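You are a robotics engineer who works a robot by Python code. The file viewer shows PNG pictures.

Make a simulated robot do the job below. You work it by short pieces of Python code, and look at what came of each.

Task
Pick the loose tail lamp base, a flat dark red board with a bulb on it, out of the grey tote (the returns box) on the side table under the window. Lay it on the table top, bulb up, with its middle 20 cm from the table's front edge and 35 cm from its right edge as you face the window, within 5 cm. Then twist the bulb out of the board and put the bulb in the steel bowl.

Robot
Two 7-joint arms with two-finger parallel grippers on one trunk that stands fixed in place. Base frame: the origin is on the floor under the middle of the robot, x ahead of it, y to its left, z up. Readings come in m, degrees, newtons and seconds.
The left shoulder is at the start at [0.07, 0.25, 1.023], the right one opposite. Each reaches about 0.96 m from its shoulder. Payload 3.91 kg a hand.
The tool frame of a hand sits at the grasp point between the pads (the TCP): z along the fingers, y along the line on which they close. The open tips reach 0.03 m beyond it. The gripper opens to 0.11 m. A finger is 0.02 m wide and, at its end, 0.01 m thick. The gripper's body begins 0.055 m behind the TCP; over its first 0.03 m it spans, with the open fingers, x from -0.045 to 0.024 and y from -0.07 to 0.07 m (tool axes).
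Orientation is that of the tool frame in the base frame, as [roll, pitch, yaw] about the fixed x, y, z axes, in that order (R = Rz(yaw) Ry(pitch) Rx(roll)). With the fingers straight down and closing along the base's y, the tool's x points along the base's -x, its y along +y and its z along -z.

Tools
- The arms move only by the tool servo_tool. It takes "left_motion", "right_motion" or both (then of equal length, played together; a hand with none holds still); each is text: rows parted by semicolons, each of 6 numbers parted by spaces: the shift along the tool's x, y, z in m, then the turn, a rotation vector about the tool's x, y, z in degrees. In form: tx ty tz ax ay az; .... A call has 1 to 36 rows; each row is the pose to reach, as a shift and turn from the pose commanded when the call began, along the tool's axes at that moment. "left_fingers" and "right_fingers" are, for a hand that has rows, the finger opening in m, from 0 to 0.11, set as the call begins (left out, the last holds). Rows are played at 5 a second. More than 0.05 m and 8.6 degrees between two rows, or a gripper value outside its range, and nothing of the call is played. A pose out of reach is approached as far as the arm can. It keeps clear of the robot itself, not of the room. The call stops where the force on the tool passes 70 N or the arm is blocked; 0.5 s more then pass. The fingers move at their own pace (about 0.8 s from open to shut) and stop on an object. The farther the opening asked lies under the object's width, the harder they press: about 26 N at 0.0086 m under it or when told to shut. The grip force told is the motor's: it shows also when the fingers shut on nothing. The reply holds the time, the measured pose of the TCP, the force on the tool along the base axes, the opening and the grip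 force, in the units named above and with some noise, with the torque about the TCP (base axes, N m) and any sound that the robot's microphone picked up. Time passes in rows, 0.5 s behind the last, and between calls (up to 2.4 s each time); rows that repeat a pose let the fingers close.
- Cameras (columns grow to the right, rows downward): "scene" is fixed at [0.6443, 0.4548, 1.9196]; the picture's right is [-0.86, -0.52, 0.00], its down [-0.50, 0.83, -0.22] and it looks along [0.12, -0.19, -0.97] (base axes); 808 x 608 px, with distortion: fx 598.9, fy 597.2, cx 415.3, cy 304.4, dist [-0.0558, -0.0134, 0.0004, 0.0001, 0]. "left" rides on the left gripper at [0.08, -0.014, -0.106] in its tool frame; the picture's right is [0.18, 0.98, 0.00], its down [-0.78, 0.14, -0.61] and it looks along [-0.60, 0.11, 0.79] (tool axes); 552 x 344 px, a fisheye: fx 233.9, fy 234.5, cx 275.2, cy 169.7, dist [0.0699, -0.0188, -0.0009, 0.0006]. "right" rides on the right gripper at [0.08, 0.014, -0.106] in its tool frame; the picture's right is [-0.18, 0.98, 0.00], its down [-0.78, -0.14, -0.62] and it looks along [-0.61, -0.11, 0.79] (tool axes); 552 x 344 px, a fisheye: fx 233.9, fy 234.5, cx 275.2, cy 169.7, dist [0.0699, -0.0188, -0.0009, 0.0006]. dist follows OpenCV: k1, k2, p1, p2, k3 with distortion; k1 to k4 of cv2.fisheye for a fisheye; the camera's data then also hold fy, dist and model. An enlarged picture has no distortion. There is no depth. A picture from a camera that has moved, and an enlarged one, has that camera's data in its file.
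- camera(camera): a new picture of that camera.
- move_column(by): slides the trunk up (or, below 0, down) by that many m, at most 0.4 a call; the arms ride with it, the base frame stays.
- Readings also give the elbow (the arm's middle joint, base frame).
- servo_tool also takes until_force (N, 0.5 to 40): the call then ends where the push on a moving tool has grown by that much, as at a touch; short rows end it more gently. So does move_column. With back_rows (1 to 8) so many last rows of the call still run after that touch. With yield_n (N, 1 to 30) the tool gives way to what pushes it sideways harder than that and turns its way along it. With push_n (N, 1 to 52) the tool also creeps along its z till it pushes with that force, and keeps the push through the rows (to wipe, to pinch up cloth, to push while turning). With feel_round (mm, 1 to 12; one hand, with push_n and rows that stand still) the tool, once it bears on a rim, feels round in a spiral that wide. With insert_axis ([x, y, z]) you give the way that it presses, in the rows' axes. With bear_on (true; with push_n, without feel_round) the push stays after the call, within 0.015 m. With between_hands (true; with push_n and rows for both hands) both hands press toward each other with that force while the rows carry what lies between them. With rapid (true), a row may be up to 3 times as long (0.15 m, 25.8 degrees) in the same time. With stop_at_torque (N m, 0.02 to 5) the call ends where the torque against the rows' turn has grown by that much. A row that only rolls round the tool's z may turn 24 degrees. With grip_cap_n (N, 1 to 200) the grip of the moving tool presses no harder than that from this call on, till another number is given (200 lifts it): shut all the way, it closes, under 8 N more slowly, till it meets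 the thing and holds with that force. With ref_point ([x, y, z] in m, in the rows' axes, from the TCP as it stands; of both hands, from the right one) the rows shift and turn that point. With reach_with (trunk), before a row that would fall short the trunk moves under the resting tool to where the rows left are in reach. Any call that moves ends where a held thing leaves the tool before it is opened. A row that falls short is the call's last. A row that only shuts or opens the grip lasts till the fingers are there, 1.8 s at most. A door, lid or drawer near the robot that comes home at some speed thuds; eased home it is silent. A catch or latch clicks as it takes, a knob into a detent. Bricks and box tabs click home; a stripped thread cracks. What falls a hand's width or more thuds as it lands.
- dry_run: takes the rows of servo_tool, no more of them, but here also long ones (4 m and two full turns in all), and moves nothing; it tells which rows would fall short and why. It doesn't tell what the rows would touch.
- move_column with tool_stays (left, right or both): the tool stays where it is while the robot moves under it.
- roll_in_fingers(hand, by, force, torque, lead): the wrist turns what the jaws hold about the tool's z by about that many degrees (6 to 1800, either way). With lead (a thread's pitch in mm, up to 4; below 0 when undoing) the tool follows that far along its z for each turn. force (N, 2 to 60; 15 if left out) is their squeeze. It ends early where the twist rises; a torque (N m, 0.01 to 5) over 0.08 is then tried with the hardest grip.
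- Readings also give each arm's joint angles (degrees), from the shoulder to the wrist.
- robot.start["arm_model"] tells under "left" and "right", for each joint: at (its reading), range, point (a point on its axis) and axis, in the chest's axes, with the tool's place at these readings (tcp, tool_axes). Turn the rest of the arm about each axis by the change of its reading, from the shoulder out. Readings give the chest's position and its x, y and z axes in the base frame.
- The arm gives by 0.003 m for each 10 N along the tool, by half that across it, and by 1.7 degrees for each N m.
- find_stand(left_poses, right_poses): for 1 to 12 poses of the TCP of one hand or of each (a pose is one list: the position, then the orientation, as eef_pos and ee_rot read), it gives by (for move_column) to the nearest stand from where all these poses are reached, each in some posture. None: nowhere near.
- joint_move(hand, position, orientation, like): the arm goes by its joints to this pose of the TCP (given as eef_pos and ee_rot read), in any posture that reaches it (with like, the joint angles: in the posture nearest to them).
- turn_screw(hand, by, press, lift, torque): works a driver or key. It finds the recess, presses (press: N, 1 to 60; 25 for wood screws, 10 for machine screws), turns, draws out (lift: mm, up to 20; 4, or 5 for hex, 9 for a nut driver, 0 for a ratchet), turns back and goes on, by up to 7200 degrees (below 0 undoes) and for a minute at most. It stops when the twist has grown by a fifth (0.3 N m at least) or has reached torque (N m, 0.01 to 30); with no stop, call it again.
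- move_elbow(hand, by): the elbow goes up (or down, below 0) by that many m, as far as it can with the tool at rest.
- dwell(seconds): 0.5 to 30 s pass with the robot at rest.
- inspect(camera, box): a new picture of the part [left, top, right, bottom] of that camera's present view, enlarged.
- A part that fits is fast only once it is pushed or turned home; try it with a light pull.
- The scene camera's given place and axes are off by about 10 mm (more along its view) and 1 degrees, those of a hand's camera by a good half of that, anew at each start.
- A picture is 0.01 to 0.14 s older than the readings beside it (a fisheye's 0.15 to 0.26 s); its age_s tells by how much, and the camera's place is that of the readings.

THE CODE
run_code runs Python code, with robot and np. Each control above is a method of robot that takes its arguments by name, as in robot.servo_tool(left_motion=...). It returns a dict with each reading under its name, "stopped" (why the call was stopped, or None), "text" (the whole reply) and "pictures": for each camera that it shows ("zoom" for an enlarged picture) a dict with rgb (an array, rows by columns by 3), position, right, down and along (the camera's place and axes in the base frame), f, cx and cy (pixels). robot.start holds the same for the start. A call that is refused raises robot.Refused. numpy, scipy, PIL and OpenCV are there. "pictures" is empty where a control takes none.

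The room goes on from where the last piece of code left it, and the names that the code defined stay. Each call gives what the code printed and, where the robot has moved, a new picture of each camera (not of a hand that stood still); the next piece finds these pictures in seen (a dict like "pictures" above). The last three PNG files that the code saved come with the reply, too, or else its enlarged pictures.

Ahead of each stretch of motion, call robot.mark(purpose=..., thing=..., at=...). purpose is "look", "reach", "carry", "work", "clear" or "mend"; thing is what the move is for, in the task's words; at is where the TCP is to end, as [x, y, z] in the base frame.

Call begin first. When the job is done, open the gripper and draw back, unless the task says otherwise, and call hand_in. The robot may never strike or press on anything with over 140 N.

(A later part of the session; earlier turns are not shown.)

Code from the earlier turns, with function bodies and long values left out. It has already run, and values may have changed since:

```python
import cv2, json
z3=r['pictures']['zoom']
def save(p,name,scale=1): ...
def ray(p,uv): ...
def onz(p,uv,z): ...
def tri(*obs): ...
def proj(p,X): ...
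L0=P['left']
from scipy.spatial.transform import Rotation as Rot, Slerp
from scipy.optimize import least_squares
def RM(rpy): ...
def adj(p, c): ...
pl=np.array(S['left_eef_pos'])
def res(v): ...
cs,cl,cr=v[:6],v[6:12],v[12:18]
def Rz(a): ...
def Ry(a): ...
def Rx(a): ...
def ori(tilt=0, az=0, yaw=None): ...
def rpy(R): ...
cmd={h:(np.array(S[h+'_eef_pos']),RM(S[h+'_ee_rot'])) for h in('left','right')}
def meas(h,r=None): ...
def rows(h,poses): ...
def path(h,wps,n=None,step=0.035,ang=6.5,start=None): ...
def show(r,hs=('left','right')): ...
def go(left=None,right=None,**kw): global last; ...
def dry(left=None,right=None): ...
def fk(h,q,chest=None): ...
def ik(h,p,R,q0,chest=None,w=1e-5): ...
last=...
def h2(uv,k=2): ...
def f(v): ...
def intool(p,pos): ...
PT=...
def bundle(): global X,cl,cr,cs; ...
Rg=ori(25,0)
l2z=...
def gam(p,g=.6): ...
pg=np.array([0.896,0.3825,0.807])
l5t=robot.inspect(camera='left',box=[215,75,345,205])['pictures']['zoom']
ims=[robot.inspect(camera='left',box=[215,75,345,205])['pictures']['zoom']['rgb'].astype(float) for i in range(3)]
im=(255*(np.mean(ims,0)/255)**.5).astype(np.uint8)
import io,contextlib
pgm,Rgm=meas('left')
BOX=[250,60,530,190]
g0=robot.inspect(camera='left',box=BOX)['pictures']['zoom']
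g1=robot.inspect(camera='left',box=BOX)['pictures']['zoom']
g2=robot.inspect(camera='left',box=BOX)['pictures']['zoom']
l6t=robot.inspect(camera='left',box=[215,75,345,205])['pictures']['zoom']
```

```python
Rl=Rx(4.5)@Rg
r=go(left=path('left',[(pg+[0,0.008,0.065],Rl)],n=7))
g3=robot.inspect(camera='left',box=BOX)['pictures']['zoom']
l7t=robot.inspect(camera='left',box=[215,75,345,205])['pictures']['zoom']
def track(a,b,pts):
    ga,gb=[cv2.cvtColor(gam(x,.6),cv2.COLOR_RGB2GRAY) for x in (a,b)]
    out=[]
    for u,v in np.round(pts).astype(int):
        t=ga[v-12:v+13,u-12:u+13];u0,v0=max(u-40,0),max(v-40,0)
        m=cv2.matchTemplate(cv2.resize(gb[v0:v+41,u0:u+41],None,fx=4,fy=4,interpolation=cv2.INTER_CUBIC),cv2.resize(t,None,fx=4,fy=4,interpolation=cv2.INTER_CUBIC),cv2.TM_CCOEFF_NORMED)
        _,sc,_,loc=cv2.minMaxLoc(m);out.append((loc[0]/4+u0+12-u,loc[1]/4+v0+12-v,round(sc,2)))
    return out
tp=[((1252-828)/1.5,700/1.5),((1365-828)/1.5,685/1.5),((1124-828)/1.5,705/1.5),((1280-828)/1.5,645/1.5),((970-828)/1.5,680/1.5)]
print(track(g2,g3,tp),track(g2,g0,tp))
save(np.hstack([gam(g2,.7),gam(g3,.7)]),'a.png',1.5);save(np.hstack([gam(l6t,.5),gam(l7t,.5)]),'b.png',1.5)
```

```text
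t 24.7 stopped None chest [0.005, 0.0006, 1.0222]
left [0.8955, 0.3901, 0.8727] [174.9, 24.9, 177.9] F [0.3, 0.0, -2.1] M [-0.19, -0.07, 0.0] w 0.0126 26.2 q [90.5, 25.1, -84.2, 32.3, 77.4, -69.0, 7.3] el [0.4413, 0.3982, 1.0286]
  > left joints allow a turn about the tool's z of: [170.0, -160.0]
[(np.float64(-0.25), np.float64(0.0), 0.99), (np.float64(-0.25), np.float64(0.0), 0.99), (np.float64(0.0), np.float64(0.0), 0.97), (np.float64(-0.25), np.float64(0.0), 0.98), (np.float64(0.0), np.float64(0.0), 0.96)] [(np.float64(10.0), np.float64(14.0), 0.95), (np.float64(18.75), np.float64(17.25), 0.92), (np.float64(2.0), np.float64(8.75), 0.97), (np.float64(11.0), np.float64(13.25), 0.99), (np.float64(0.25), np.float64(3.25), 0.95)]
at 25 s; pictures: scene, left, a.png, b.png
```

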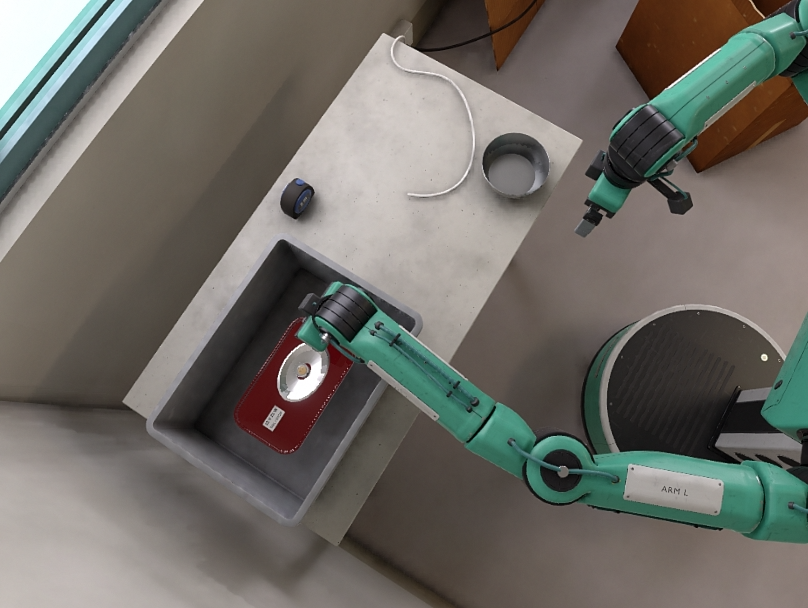

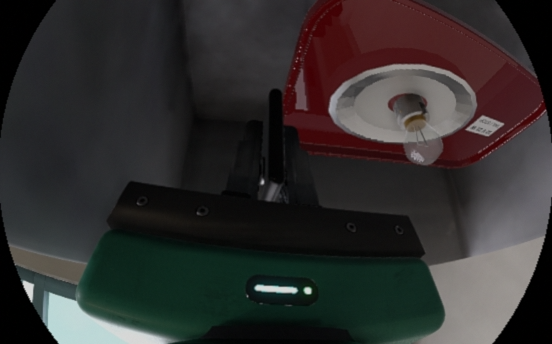

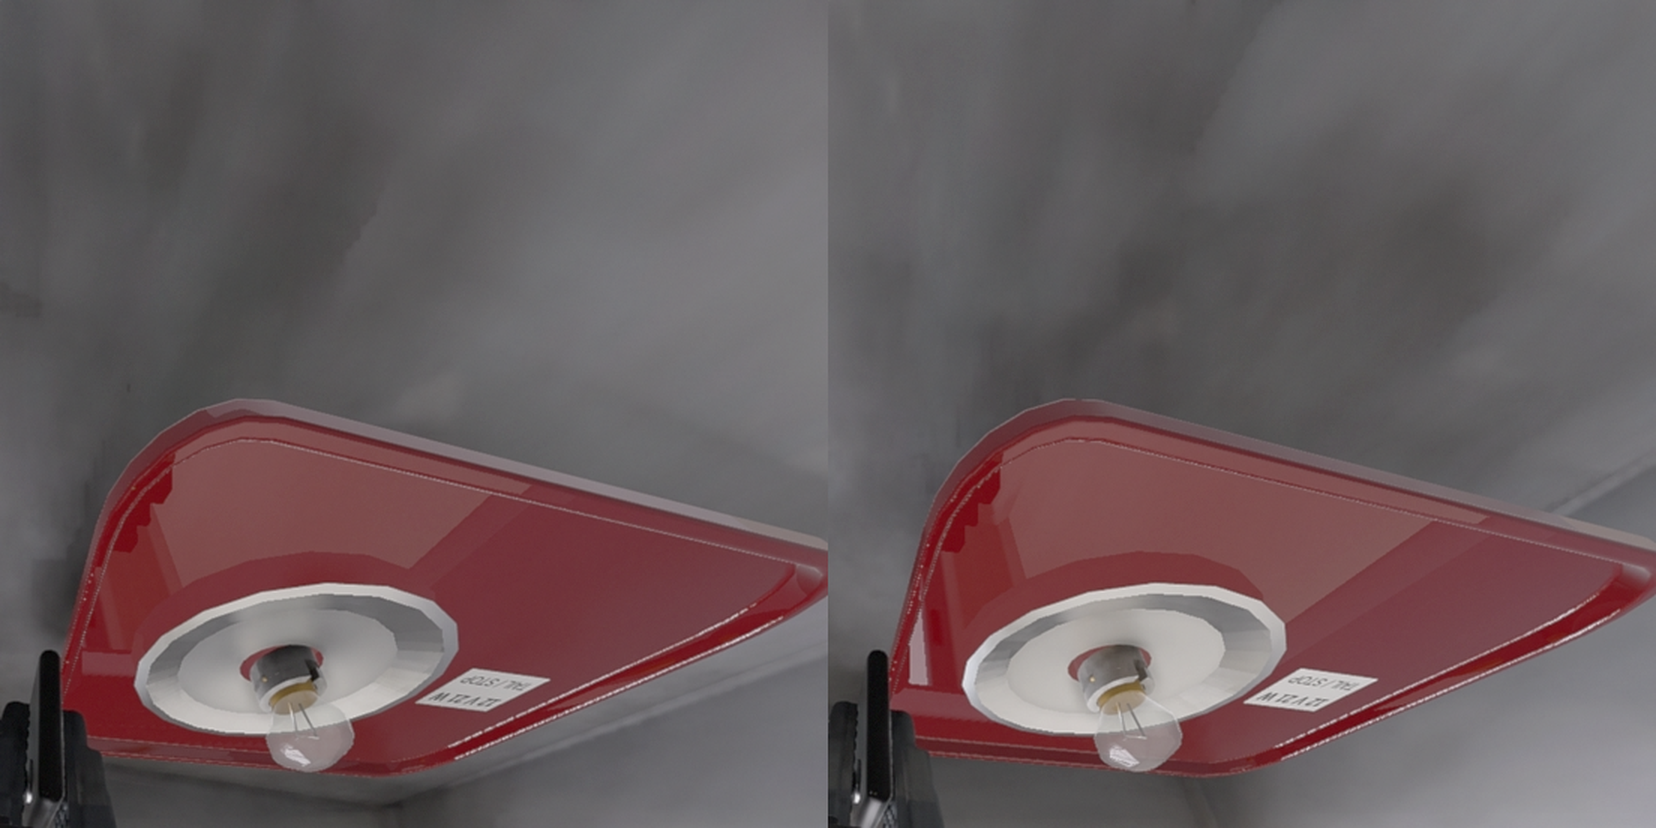

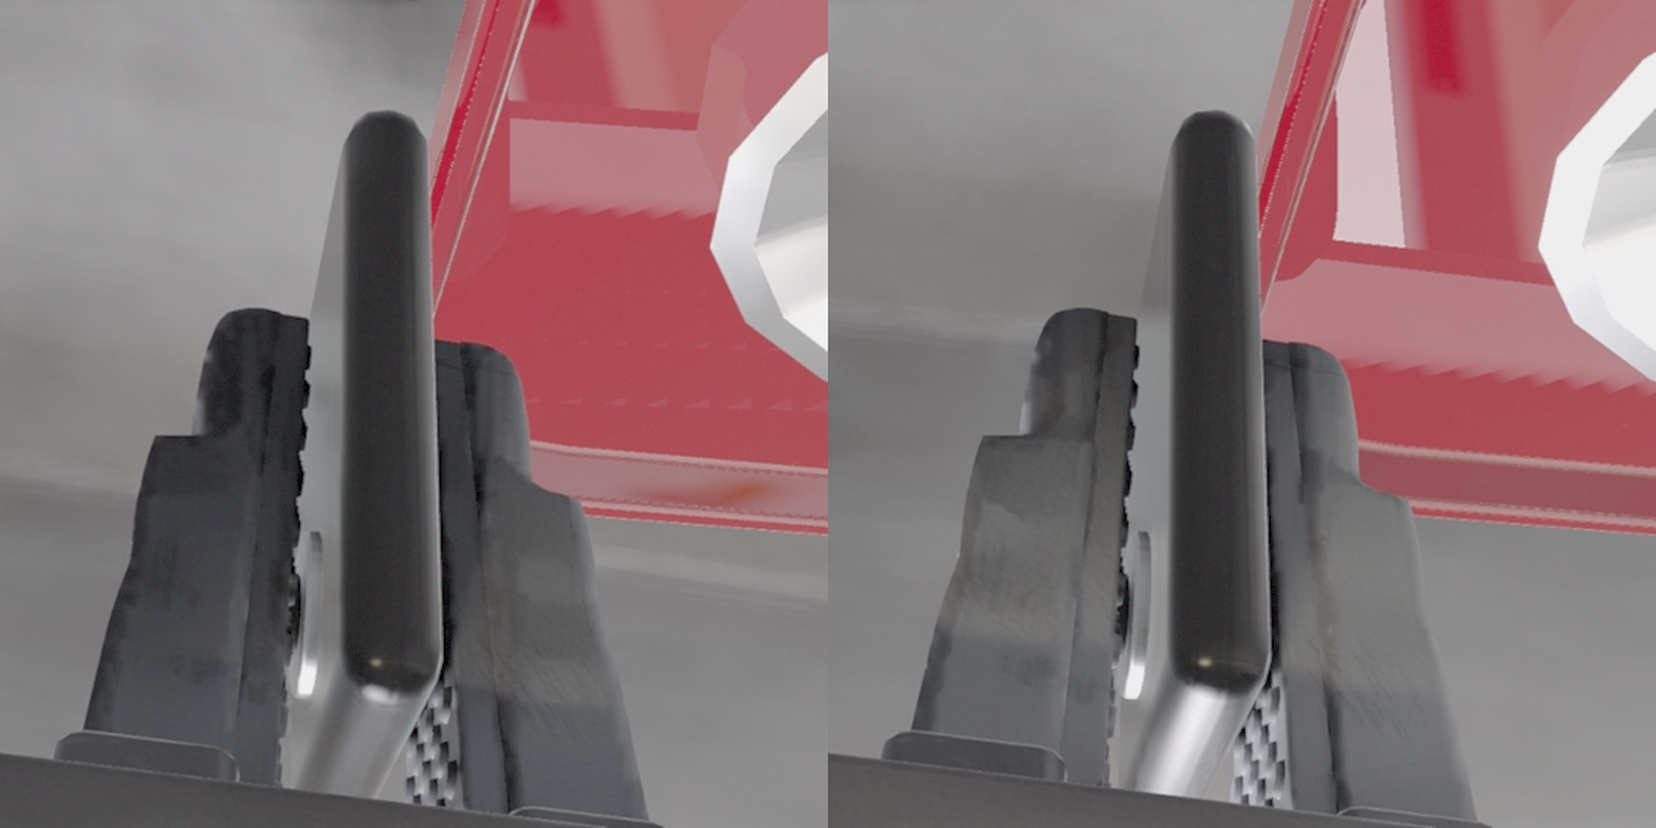

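```python
tp=np.array([((1252-828),700),((1365-828),685),((1124-828),700),((1280-828),645),((970-828),680),(248,437),(50,660),(395,770),(1650-828,575)])/1.5
hz=[.770,.770,.788,.777,.777,.770,.770,.777,.777]
tp=tp[:8];hz=hz[:8]
tr=np.array(track(g3,g0,tp));print(tr)
G0=adj(g0,cl);G3=adj(g3,cl)
W0=np.array([onz(G0,np.round(u)+t[:2],z) for u,t,z in zip(tp,tr,hz)]);print(W0)
p,R=meas('left')
Tl=(W0-pgm)@Rgm
def f(v):
    W=p+(Tl@Rot.from_rotvec(v[3:]).as_matrix().T+v[:3])@R.T
    return np.r_[(proj(G3,W)-np.round(tp)).ravel(),v[:3]/.003]
so=least_squares(f,np.zeros(6),loss='soft_l1');print(so.x[:3],np.degrees(so.x[3:]),so.cost)
D=Rot.from_rotvec(so.x[3:]).as_matrix()
Rb=R@D@Rgm.T;print('board turn from flat',Rot.from_matrix(Rb).as_rotvec(degrees=True))
c0=np.array([0.868,0.5015,0.770]);b0=np.array([0.868,0.4725,0.8034])
cT=D@(Rgm.T@(c0-pgm))+so.x[:3];bT=D@(Rgm.T@(b0-pgm))+so.x[:3]
Rflat=Rgm@D.T
yawB=-57
Rp=Rz(yawB)@Rflat;cP=np.array([0.846,0.135,0.766]);pp=cP-Rp@cT;print('place',pp,rpy(Rp),'bulb',pp+Rp@bT)
Z3=adj(z3,cs);im=z3['rgb'].copy()
cor=np.array([cP+Rz(yawB)@np.array([a*.0685,b*.116,0]) for a,b in((1,1),(1,-1),(-1,-1),(-1,1))])
cv2.polylines(im,[proj(Z3,cor).astype(np.int32)],True,(255,0,0),2)
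ex=(X['BR']-X['FR']);ex/=np.linalg.norm(ex);ey=X['FL']-X['FR'];ey/=np.linalg.norm(ey);tg=X['FR']+.2*ex+.35*ey;print('target',tg)
for q_,c_ in((tg,(0,160,0)),(cP,(255,0,0))): cv2.circle(im,tuple(proj(Z3,q_)[0].astype(int).tolist()),4,c_,-1)
save(im,'a.png')
psC=path('left',[([0.892,0.39,0.96],Rflat),([0.875,0.36,1.005],Rz(-4)@Rflat),([0.80,0.15,1.005],Rz(-38)@Rflat),([pp[0]+.005,pp[1]+.012,0.975],Rz(yawB+3)@Rflat),([pp[0],pp[1],0.92],Rp),(pp+[0,0,.014],Rp)],n=34)
for p_,R_ in psC:
    C=p_+R_@cT;Rb=R_@Rflat.T
    cor=np.array([C+Rb@np.array([a*.0685,b*.116,-.012]) for a,b in((1,1),(1,-1),(-1,-1),(-1,1))])
    print(p_,cor[:,1].max().round(3),cor[:,2].min().round(3))
d=dry(left=psC)
```

```text
[[ 10.5   14.     0.95]
 [ 18.75  17.25   0.91]
 [  2.     8.5    0.94]
 [ 11.25  13.25   0.99]
 [  0.5    2.75   0.93]
 [ -0.5    2.25   0.95]
 [  0.     0.     0.7 ]
 [ 28.   -21.75   0.45]]
[[0.8746 0.5516 0.77  ]
 [0.8576 0.5883 0.77  ]
 [0.865  0.4702 0.788 ]
 [0.8413 0.515  0.777 ]
 [0.8752 0.4165 0.777 ]
 [0.8054 0.4109 0.77  ]
 [0.8786 0.3806 0.77  ]
 [0.8767 0.5491 0.777 ]]
[-0.0007  0.0017  0.    ] [ 4.1094 -0.3179 -1.0864] 52.522996860201964
board turn from flat [-0.1908 -0.0686 -0.8088]
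place [0.7605 0.0456 0.8029] [174.6921  24.8257 121.6214] bulb [0.8217 0.1192 0.7994]
target [0.8565 0.1213 0.7579]
[0.896  0.3905 0.8793] 0.628 0.829
[0.8958 0.3905 0.8936] 0.628 0.844
[0.8951 0.3904 0.914 ] 0.627 0.864
[0.8941 0.3903 0.9334] 0.627 0.884
[0.8927 0.3901 0.9517] 0.627 0.903
[0.8904 0.3883 0.9701] 0.626 0.921
[0.8845 0.3783 0.9904] 0.618 0.941
[0.8773 0.3646 1.0038] 0.606 0.955
[0.8709 0.3513 1.005 ] 0.596 0.956
[0.8646 0.3364 1.005 ] 0.585 0.956
[0.8581 0.3198 1.005 ] 0.571 0.956
[0.8515 0.3018 1.005 ] 0.555 0.956
[0.8449 0.2827 1.005 ] 0.537 0.956
[0.8382 0.2628 1.005 ] 0.518 0.956
[0.8314 0.2425 1.005 ] 0.498 0.956
[0.8246 0.2219 1.005 ] 0.477 0.956
[0.8179 0.2015 1.005 ] 0.455 0.956
[0.8111 0.1816 1.005 ] 0.433 0.956
[0.8044 0.1623 1.005 ] 0.41 0.956
[0.7977 0.1438 1.0048] 0.388 0.956
[0.7902 0.1234 1.0025] 0.364 0.954
[0.7823 0.1021 0.9978] 0.337 0.949
[0.775  0.0823 0.9912] 0.312 0.942
[0.769  0.0665 0.9831] 0.29 0.934
[0.7653 0.057  0.974 ] 0.274 0.925
[0.7628 0.051  0.9581] 0.266 0.909
[0.761  0.0468 0.9363] 0.259 0.887
[0.7605 0.0456 0.9155] 0.256 0.867
[0.7605 0.0456 0.896 ] 0.256 0.847
[0.7605 0.0456 0.8764] 0.256 0.828
[0.7605 0.0456 0.8567] 0.256 0.808
[0.7605 0.0456 0.8369] 0.256 0.788
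[0.7605 0.0456 0.8236] 0.256 0.775
[0.7605 0.0456 0.8169] 0.256 0.768
every row is in reach
at 25 s; pictures: scene, a.png
```

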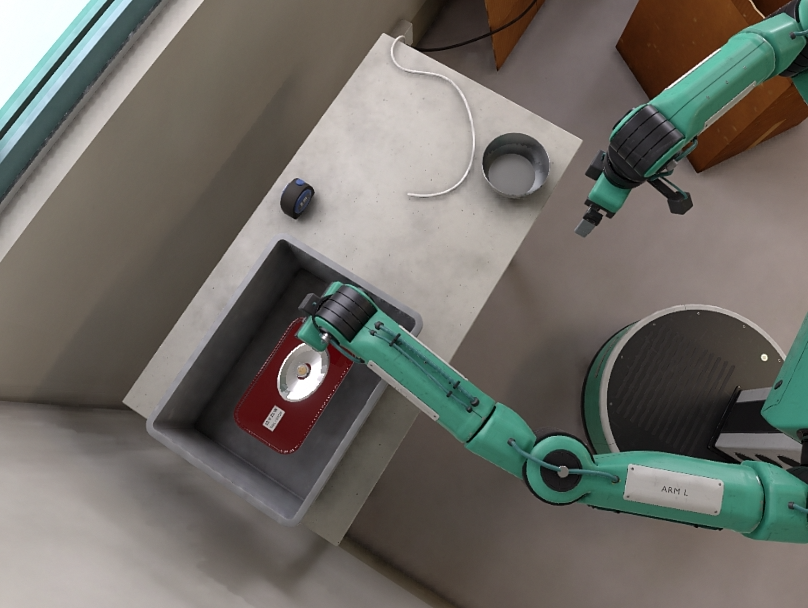

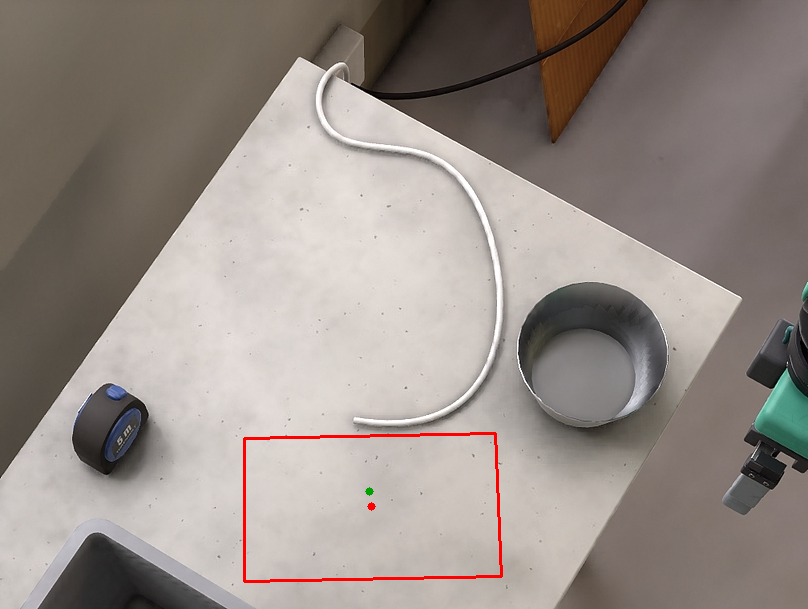

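```python
cP=np.array([0.845,0.138,0.766]);pp=cP-Rp@cT
psC=path('left',[([0.892,0.39,0.965],Rflat),([0.875,0.36,1.01],Rz(-4)@Rflat),([0.80,0.15,1.01],Rz(-38)@Rflat),([pp[0]+.005,pp[1]+.012,0.99],Rz(yawB+3)@Rflat),([pp[0],pp[1],0.93],Rp),(pp+[0,0,.016],Rp)],n=32)
robot.mark(purpose='carry',thing='tail lamp base',at=pp.tolist())
r=go(left=psC)
g4=robot.inspect(camera='left',box=BOX)['pictures']['zoom']
print(np.array(track(g3,g4,tp[:6])))
```

```text
t 32.2 stopped None chest [0.0055, 0.0007, 1.0215]
left [0.7598, 0.0491, 0.8178] [174.5, 24.9, 121.7] F [-0.1, 0.0, -1.1] M [-0.14, 0.16, -0.01] w 0.0126 25.9 q [84.9, 21.8, -85.7, 72.7, 82.0, -65.4, -5.8] el [0.4489, 0.3792, 0.9919]
  > left joints allow a turn about the tool's z of: [160.0, -180.0]
[[ 0.5   0.    0.91]
 [-0.5  -0.25  0.96]
 [-0.5  -0.5   0.74]
 [ 0.    0.    0.91]
 [-8.5  28.    0.89]
 [-1.25  1.    0.87]]
at 32 s; pictures: scene, left, 077_zoom.png
```

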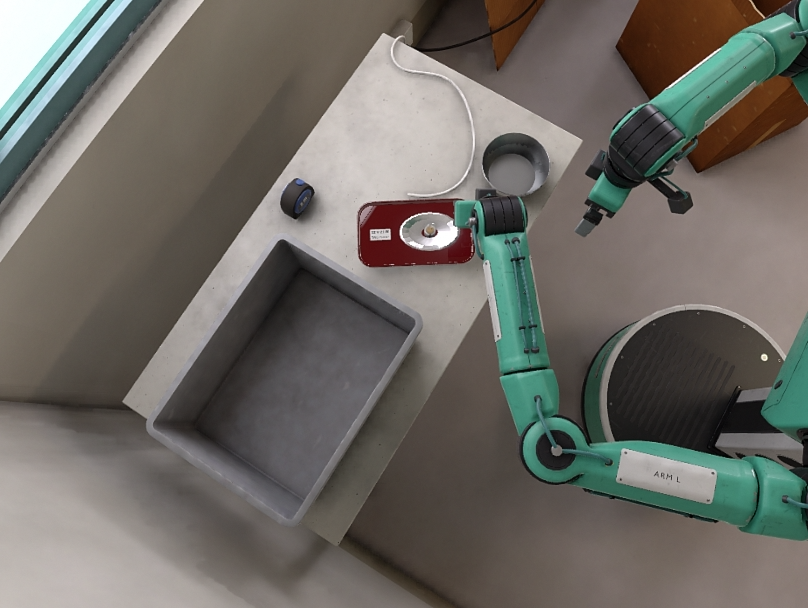

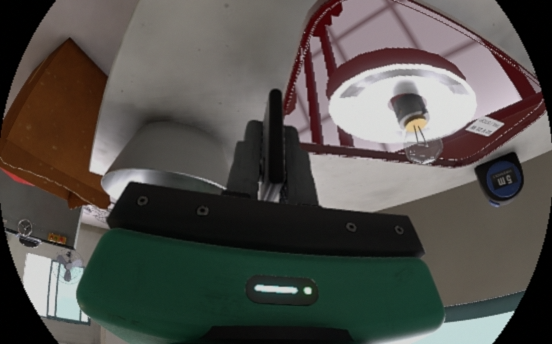

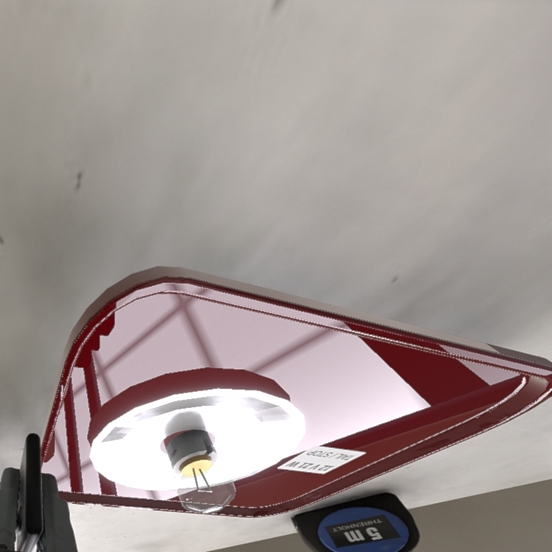

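```python
r=go(left=[(pp+[0,0,d],Rp) for d in (.012,.008,.005,.003,.001,-.001,-.003,-.005,-.007)],until_force=3)
```

```text
t 34.4 stopped stopped in row 8 (left hand): the force on the tool changed by as much as was asked; the commanded pose now lies on the row's line, as far along as the tool got chest [0.0055, 0.0007, 1.0215]
left [0.7589, 0.0481, 0.8038] [174.5, 24.9, 121.7] F [0.3, -0.3, -1.6] M [-0.17, 0.15, 0.0] w 0.0126 26.1 q [83.7, 21.8, -85.8, 72.6, 81.1, -64.5, -5.9] el [0.444, 0.3801, 0.9808]
  > left joints allow a turn about the tool's z of: [160.0, -180.0]
  > stopped in row 8 (left hand): the force on the tool changed by as much as was asked; the commanded pose now lies on the row's line, as far along as the tool got
at 34 s; pictures: scene, left
```

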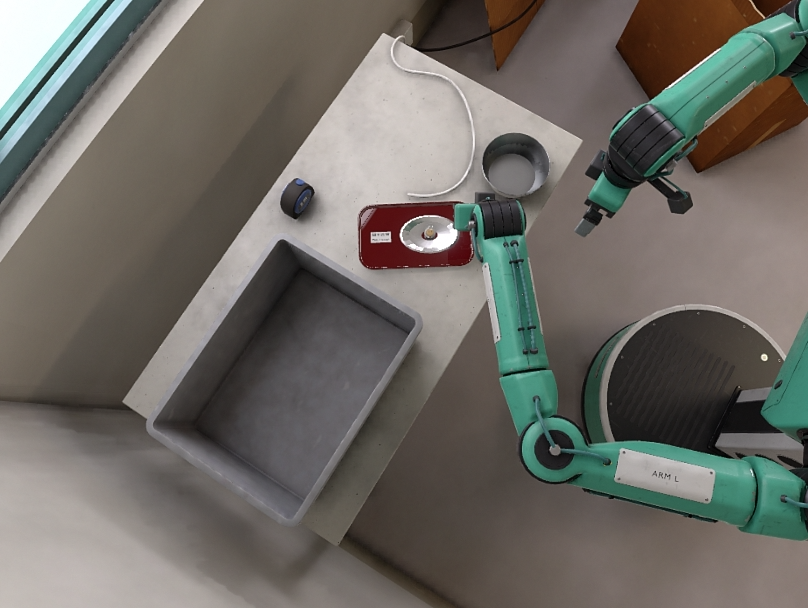

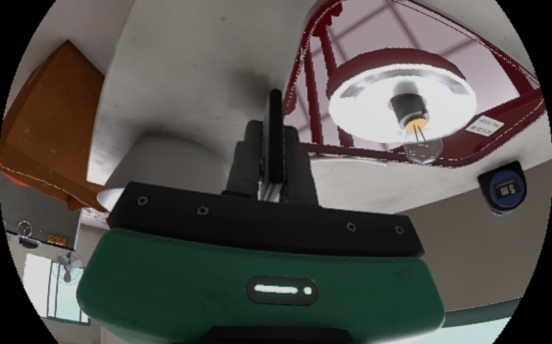

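```python
zp=robot.inspect(camera='scene',box=[345,180,505,290])['pictures']['zoom']
save(zp,'a.png',1.5)
bulb=np.array([0.820,0.121,0.799])
tipP=np.array([0.7455,0.123,0.766])
Rh=ori(48,25)
def tcp_for_tip(t,R): return t-R@np.array([0.01,0,0.03])
ph=tcp_for_tip(tipP,Rh);print(ph)
up=cmd['left'][0]+[0,0,0.07]
dry(left=[(up,Rp),(bulb+[0,0,.065],ori(0,-57)),(bulb+[0,0,.02],ori(0,-57)),(bulb+[0,0,.02],ori(0,0)),(bulb+[0,0,.02],ori(0,55)),(bulb+[0,0,.08],ori(0,55))],
    right=[cmd['right'],(ph+[0,0,.02],Rh),(ph,Rh),(ph,Rh),(ph,Rh),(ph,Rh)])
print(ik('right',ph,Rh,last['right_joint angles']),ik('left',bulb+[0,0,.02],ori(0,-57),last['left_joint angles']),ik('left',bulb+[0,0,.08],ori(0,35),last['left_joint angles']))
```

```text
[0.7314 0.1164 0.7935]
every row is in reach
(array([  86.7175,    7.1283, -100.7573,   78.3935, -135.3234,   50.6568,
       -112.871 ]), np.float64(1.1433919327889088e-06)) (array([ 88.2477,   2.822 , -86.5189,  26.1559,  86.18  , -89.9202,
       -33.7085]), np.float64(8.631600156080329e-06)) (array([ 92.5433,   2.1835, -84.9329,  24.8472,  86.3777, -94.4714,
        57.642 ]), np.float64(4.000106310194799e-06))
at 34 s; pictures: scene, a.png
```

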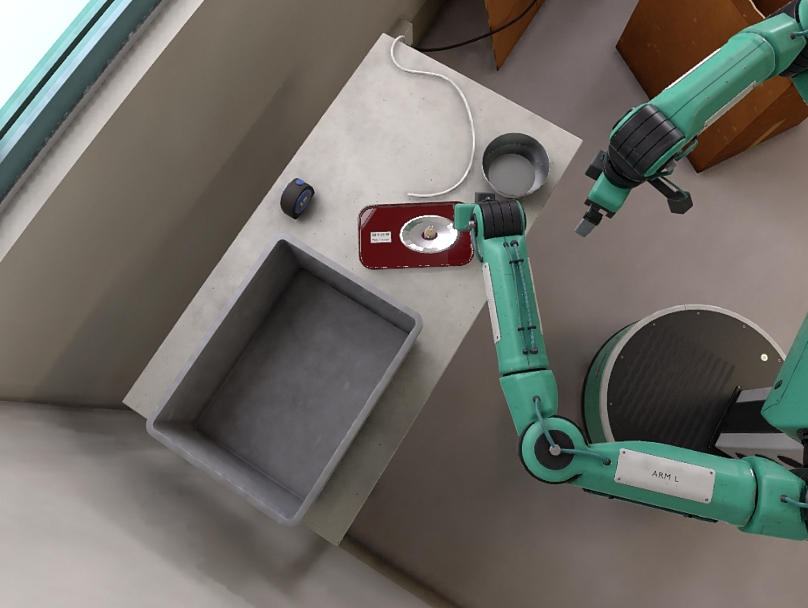

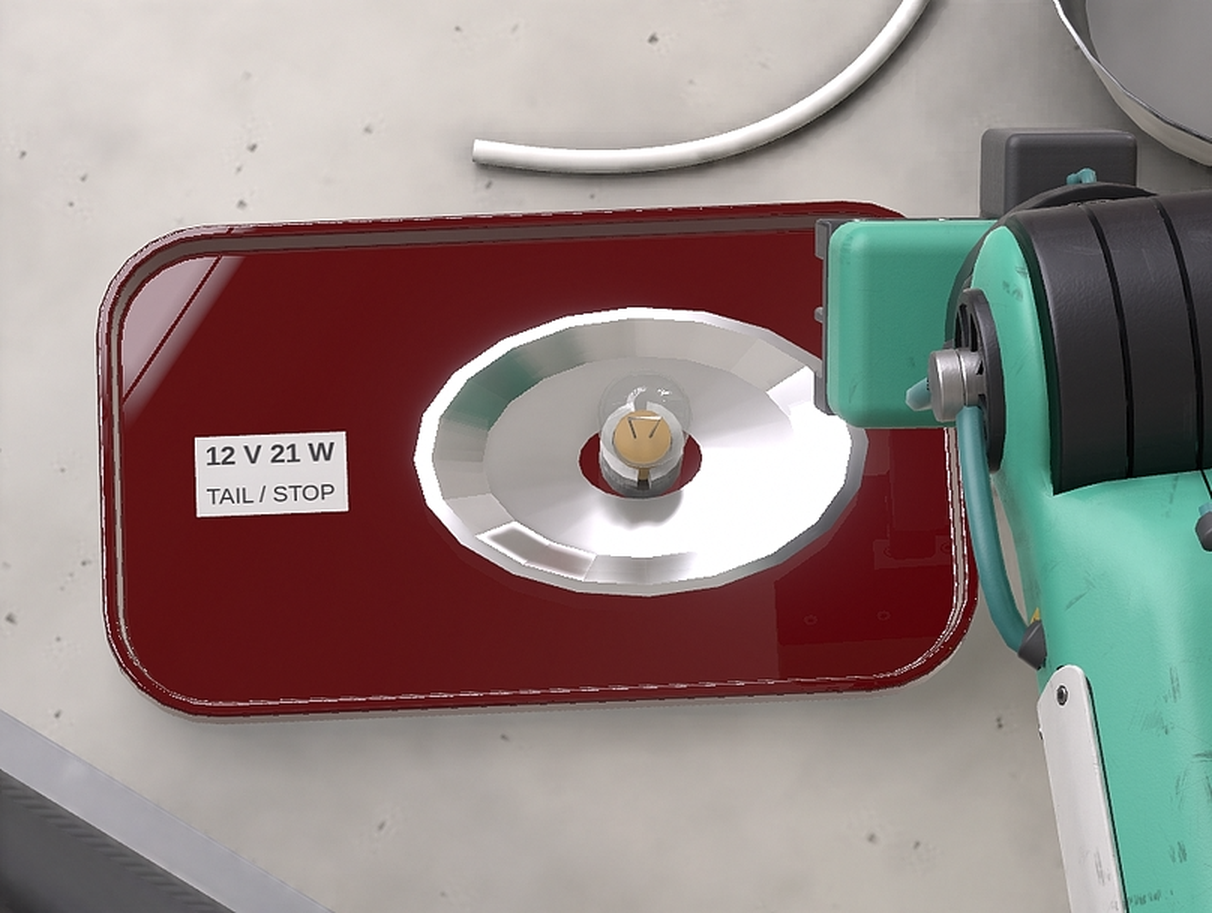

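```python
ZP=adj(zp,cs)
e=[onz(ZP,h2(uv,1.5),0.773) for uv in [(99,470),(975,440),(535,215),(542,703)]]
c=(e[0]+e[1])/2;print(c,(e[2]+e[3])/2,'from front',(c-X['FR'])@ex,'from right',(c-X['FR'])@ey,'cap',onz(ZP,h2((642,439),1.5),.7845))
if np.linalg.norm((c-tg)[:2])<.035:
    p0=cmd['left'][0]
    up=p0+[0.004,0.006,0.07]
    robot.mark(purpose='clear',thing='tail lamp base',at=up.tolist())
    ps=[(p0+[0,0,-.0005],Rp)]*2+path('left',[(p0+[0,0,.035],Rp),(up,ori(20,-57))],n=5)
    r=go(left=ps,left_fingers=0.05)
    zp2=robot.inspect(camera='scene',box=[345,180,505,290])['pictures']['zoom']
    save(zp2,'a.png',1.5)
```

```text
[0.8432 0.1388 0.773 ] [0.8427 0.1389 0.773 ] from front 0.18659920760017654 from right 0.3674540327863901 cap [0.8201 0.1239 0.7845]
t 36.3 stopped None chest [0.0053, 0.0007, 1.0215]
left [0.7631, 0.0559, 0.8727] [-179.8, 20.0, 122.9] F [-1.2, 0.0, -0.3] M [0.0, -0.03, -0.01] w 0.0504 0.1 q [88.6, 19.1, -81.8, 65.5, 89.5, -76.6, -11.4] el [0.4563, 0.3618, 1.0154]
  > left joints allow a turn about the tool's z of: [160.0, -180.0]
at 36 s; pictures: scene, left, a.png
```

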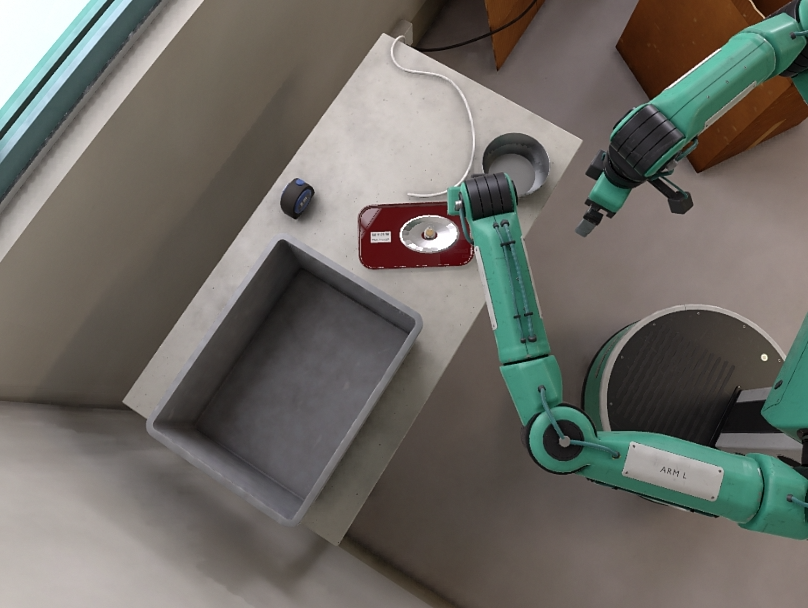

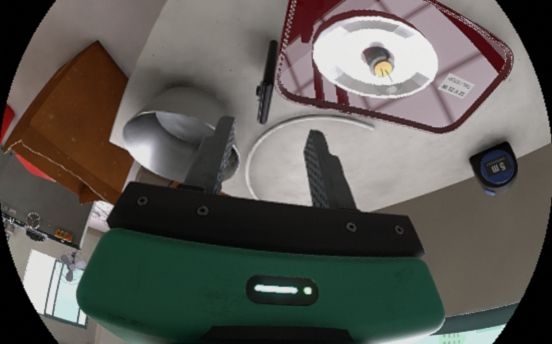

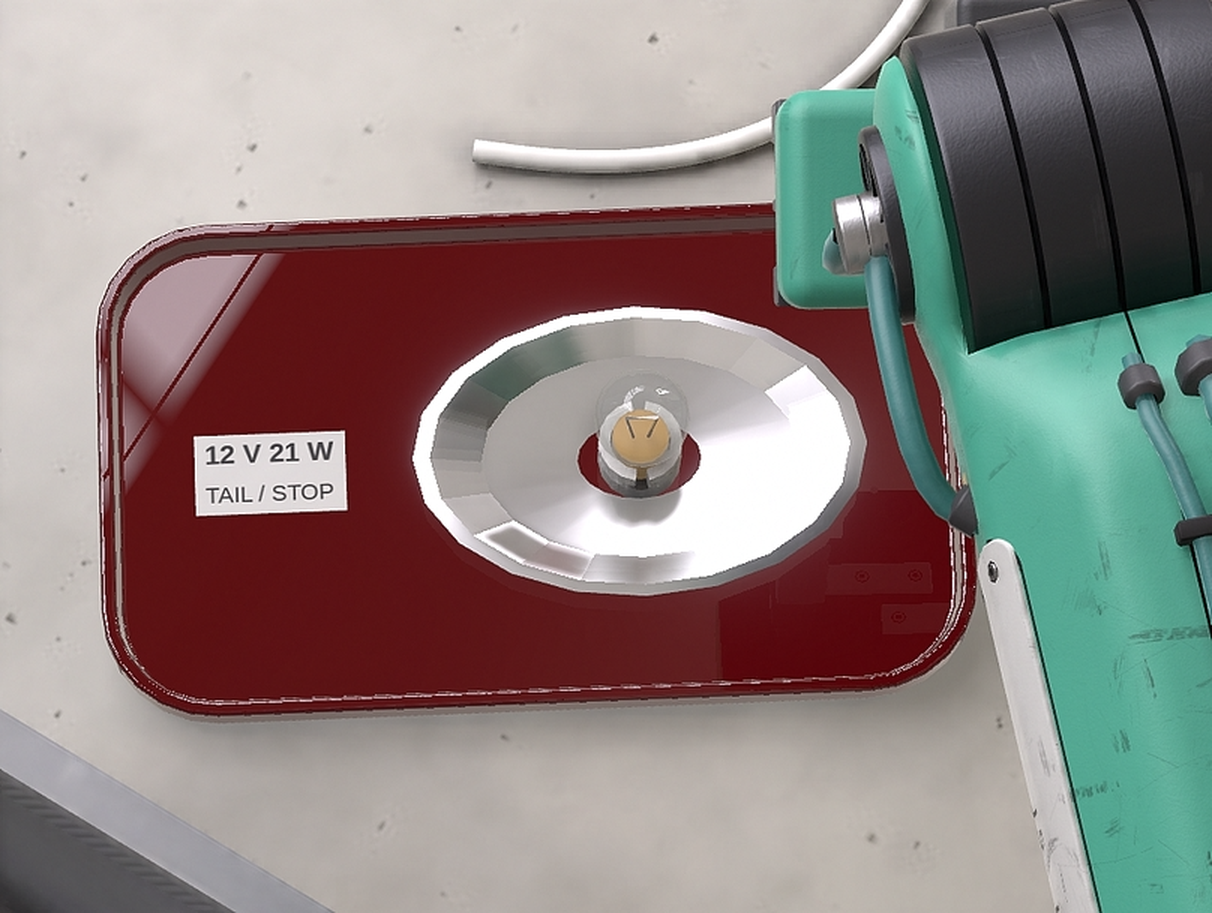

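```python
l8b=robot.inspect(camera='left',box=[355,40,412,100])['pictures']['zoom']
tipP=onz(ZP,h2((868,602),1.5),0.766);print(tipP)
Rh=ori(48,18);ph=tcp_for_tip(tipP,Rh)
bulb=np.array([0.820,0.1225,0.7995]);Y0=-57
pl_=path('left',[(bulb+[0,0,.06],ori(0,Y0))],n=8)
pr_=path('right',[(ph+[-0.06,-0.025,0.09],ori(36,15)),(ph+[0,0,.018],Rh)],n=13)
pl_=pl_+[pl_[-1]]*(len(pr_)-len(pl_))
d=dry(left=pl_,right=pr_)
if 'every row' in d['text']:
    robot.mark(purpose='reach',thing='bulb',at=(bulb+[0,0,.02]).tolist())
    r=go(left=pl_,right=pr_,right_fingers=0.0)
    L9=robot.camera(camera='left')['pictures']['left'];R9=robot.camera(camera='right')['pictures']['right']
    print(proj(adj(L9,cl),bulb),proj(adj(R9,cr),bulb))
    l9b=robot.inspect(camera='left',box=[215,55,335,165])['pictures']['zoom']
    save(l8b,'a.png',2);save(l9b,'b.png',2)
```

```text
[0.7488 0.1255 0.766 ]
every row is in reach
t 39.9 stopped None chest [0.0051, 0.0009, 1.0237]
left [0.82, 0.1234, 0.8575] [-179.8, 0.0, 122.7] F [0.0, 0.1, 0.3] M [0.0, 0.03, 0.0] w 0.0504 0.0 q [91.9, 3.6, -88.3, 27.8, 89.2, -92.4, -33.1] el [0.4703, 0.254, 1.0372]
right [0.7338, 0.1192, 0.8136] [-180.0, 48.0, -162.0] F [-1.0, 0.4, 0.5] M [0.01, 0.0, -0.01] w 0.0001 18.2 q [90.3, 4.9, -102.5, 78.3, -134.7, 56.2, -105.1] el [0.4676, -0.2633, 1.0198]
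  > left joints allow a turn about the tool's z of: [130.0, -200.0]
  > right joints allow a turn about the tool's z of: [310.0, -100.0]
[[273.3573 114.9152]] [[258.8964 159.1425]]
at 40 s; pictures: scene, right, left, a.png, b.png
```

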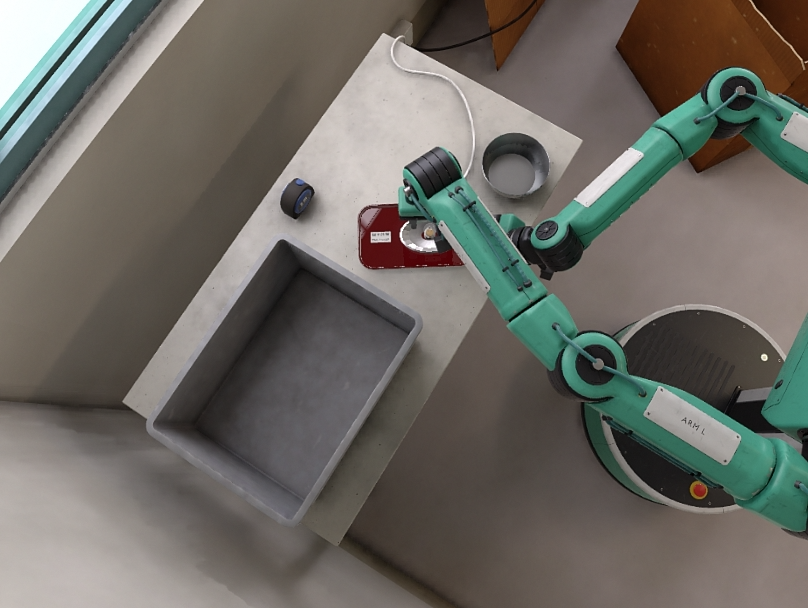

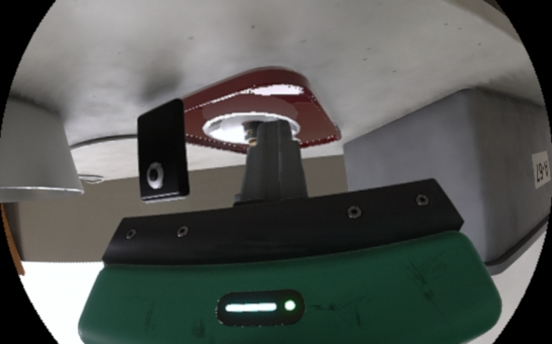

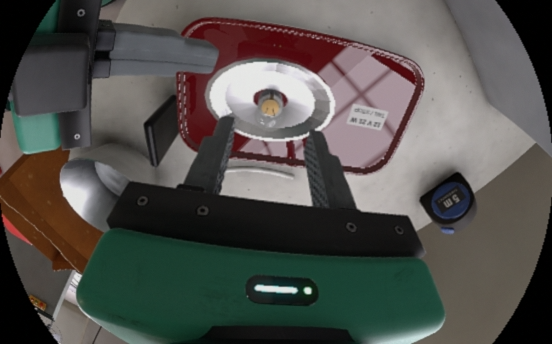

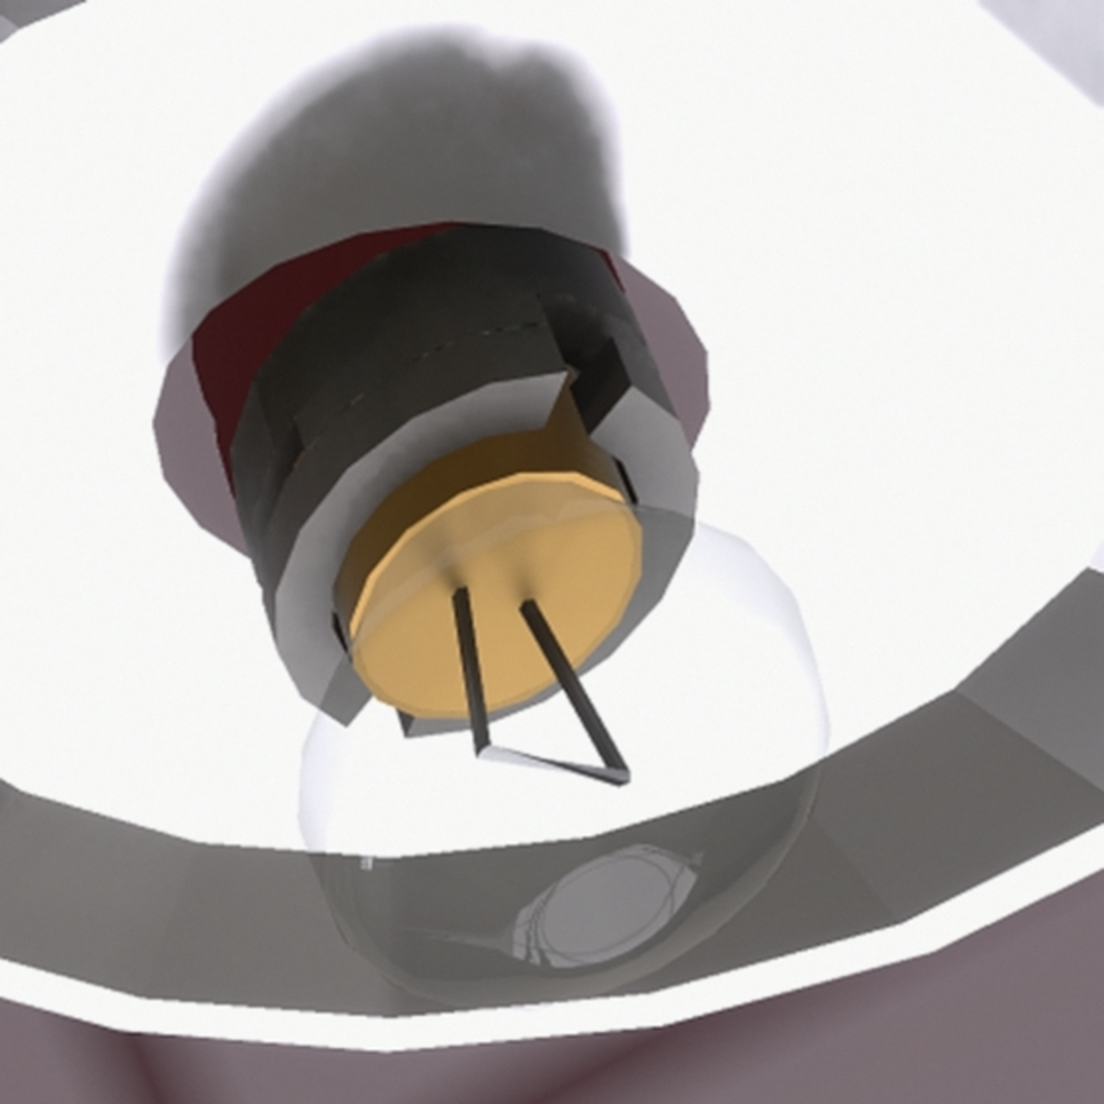

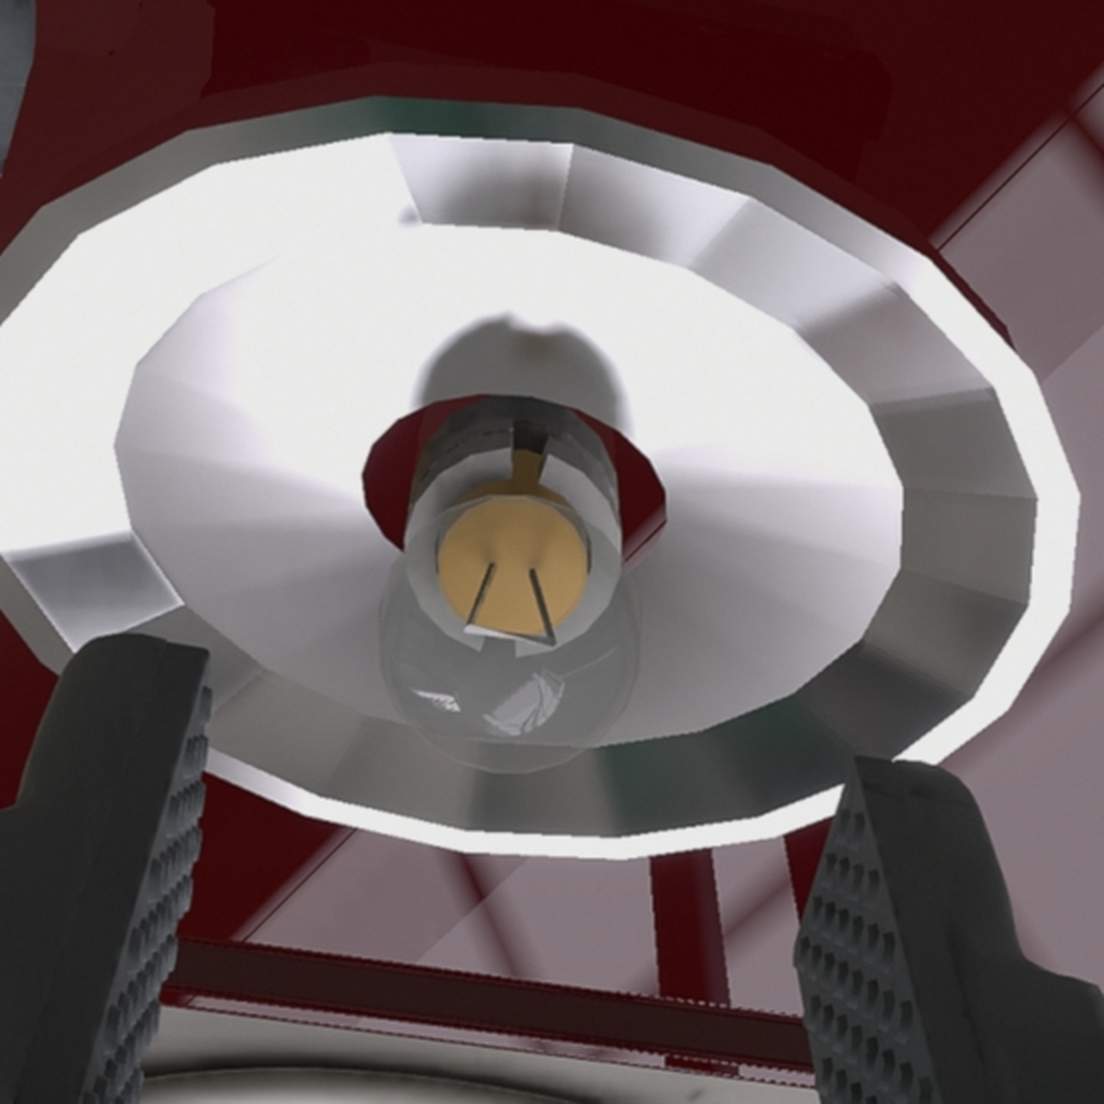

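```python
def camtool(p):
    # the picture's camera in the tool frame
    q=dict(p);TL0=intool(L0,pl)
    for k in('position','right','down','along'): q[k]=TL0[k]
    q['position']=np.array([0.08,-0.0143,-0.1056])
    return q
for p_,r_ in ((L9,last),):
    P_,R_=meas('left',r_);print(R_.T@(p_['position']-P_),R_.T@p_['along'],intool(L0,pl)['along'])
FO=[(l2z,.0402,[(511,608),(472,730),(192,555)],2,2),(l5t,.030,[(678,469),(626,655),(305,407)],2,2),(l9b,.0504,[(857,757),(795,955),(209,649)],2,2),(L0,.1098,[(878,343),(853,398),(480,278)],2.5,.8)]
def f(v,full=False):
    c=v[:6];dl,dz,dx=v[6:9];cap=v[9:12];fh=v[12];e=v[13:16]
    o=[(c[:3]-cl[:3])/.003,(c[3:]-cl[3:])/.005,[dl/.001,dz/.001,dx/.0007],e/.0012]
    for p,w,uv,k,sg in FO:
        pts=np.array([[.01+dx,w/2+dl,.03+dz],[-.01-dx,w/2+dl,.03+dz],[.01+dx,-w/2-dl,.03+dz]])
        o.append(((proj(adj(camtool(p),c),pts)-h2(uv,k))/sg*np.array([[1],[.4],[1]])).ravel())
    pts=np.array([cap,cap+[0,0,fh]])
    o.append((proj(adj(l9b,c),pts)-h2([(513,567),(510,636)])).ravel()/1)
    o.append((proj(adj(l8b,c),pts+e)-h2([(496,595),(553,763)])).ravel()/2)
    o.append([(cap[2]-.784)/.002])
    return np.concatenate(o)
so=least_squares(f,np.r_[cl,0,0,0,.82,.122,.784,.015,0,0,0],x_scale=.001);print(so.x,so.cost)
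print(np.sqrt(np.diag(np.linalg.inv(so.jac.T@so.jac))))
cl2=so.x[:6];cap=so.x[9:12];P_,R_=meas('left');print('cap in tool',R_.T@(cap-P_))
o,d=ray(adj(l9b,cl2),h2((510,640)));gl=cap+[0,0,so.x[12]]
print('glass dia',np.linalg.norm(onz(adj(l9b,cl2),h2((380,625)),gl[2])-onz(adj(l9b,cl2),h2((640,655)),gl[2])),'cap dia',np.linalg.norm(onz(adj(l9b,cl2),h2((439,560)),cap[2])-onz(adj(l9b,cl2),h2((588,574)),cap[2])))
r9=robot.inspect(camera='right',box=[200,90,320,200])['pictures']['zoom'];save(r9,'a.png',2)
l9r=robot.inspect(camera='left',box=[150,15,260,100])['pictures']['zoom'];save(l9r,'b.png',1.5)
```

```text
[ 0.0779 -0.0156 -0.1064] [-0.6055  0.109   0.7884] [-0.6056  0.11    0.7881]
[ 0.0021  0.0016 -0.0032 -0.0139  0.0043 -0.0006  0.0006  0.0002 -0.0003
  0.8179  0.1212  0.7847  0.0149  0.      0.0013 -0.0003] 2.7888941693624134
[0.0007 0.0009 0.0014 0.0047 0.0045 0.0034 0.0003 0.0009 0.0003 0.0006
 0.0007 0.0017 0.0004 0.0009 0.0007 0.001 ]
cap in tool [-0.0007 -0.0027  0.0728]
glass dia 0.02403723641379579 cap dia 0.014599029946401328
at 40 s; pictures: a.png, b.png
```

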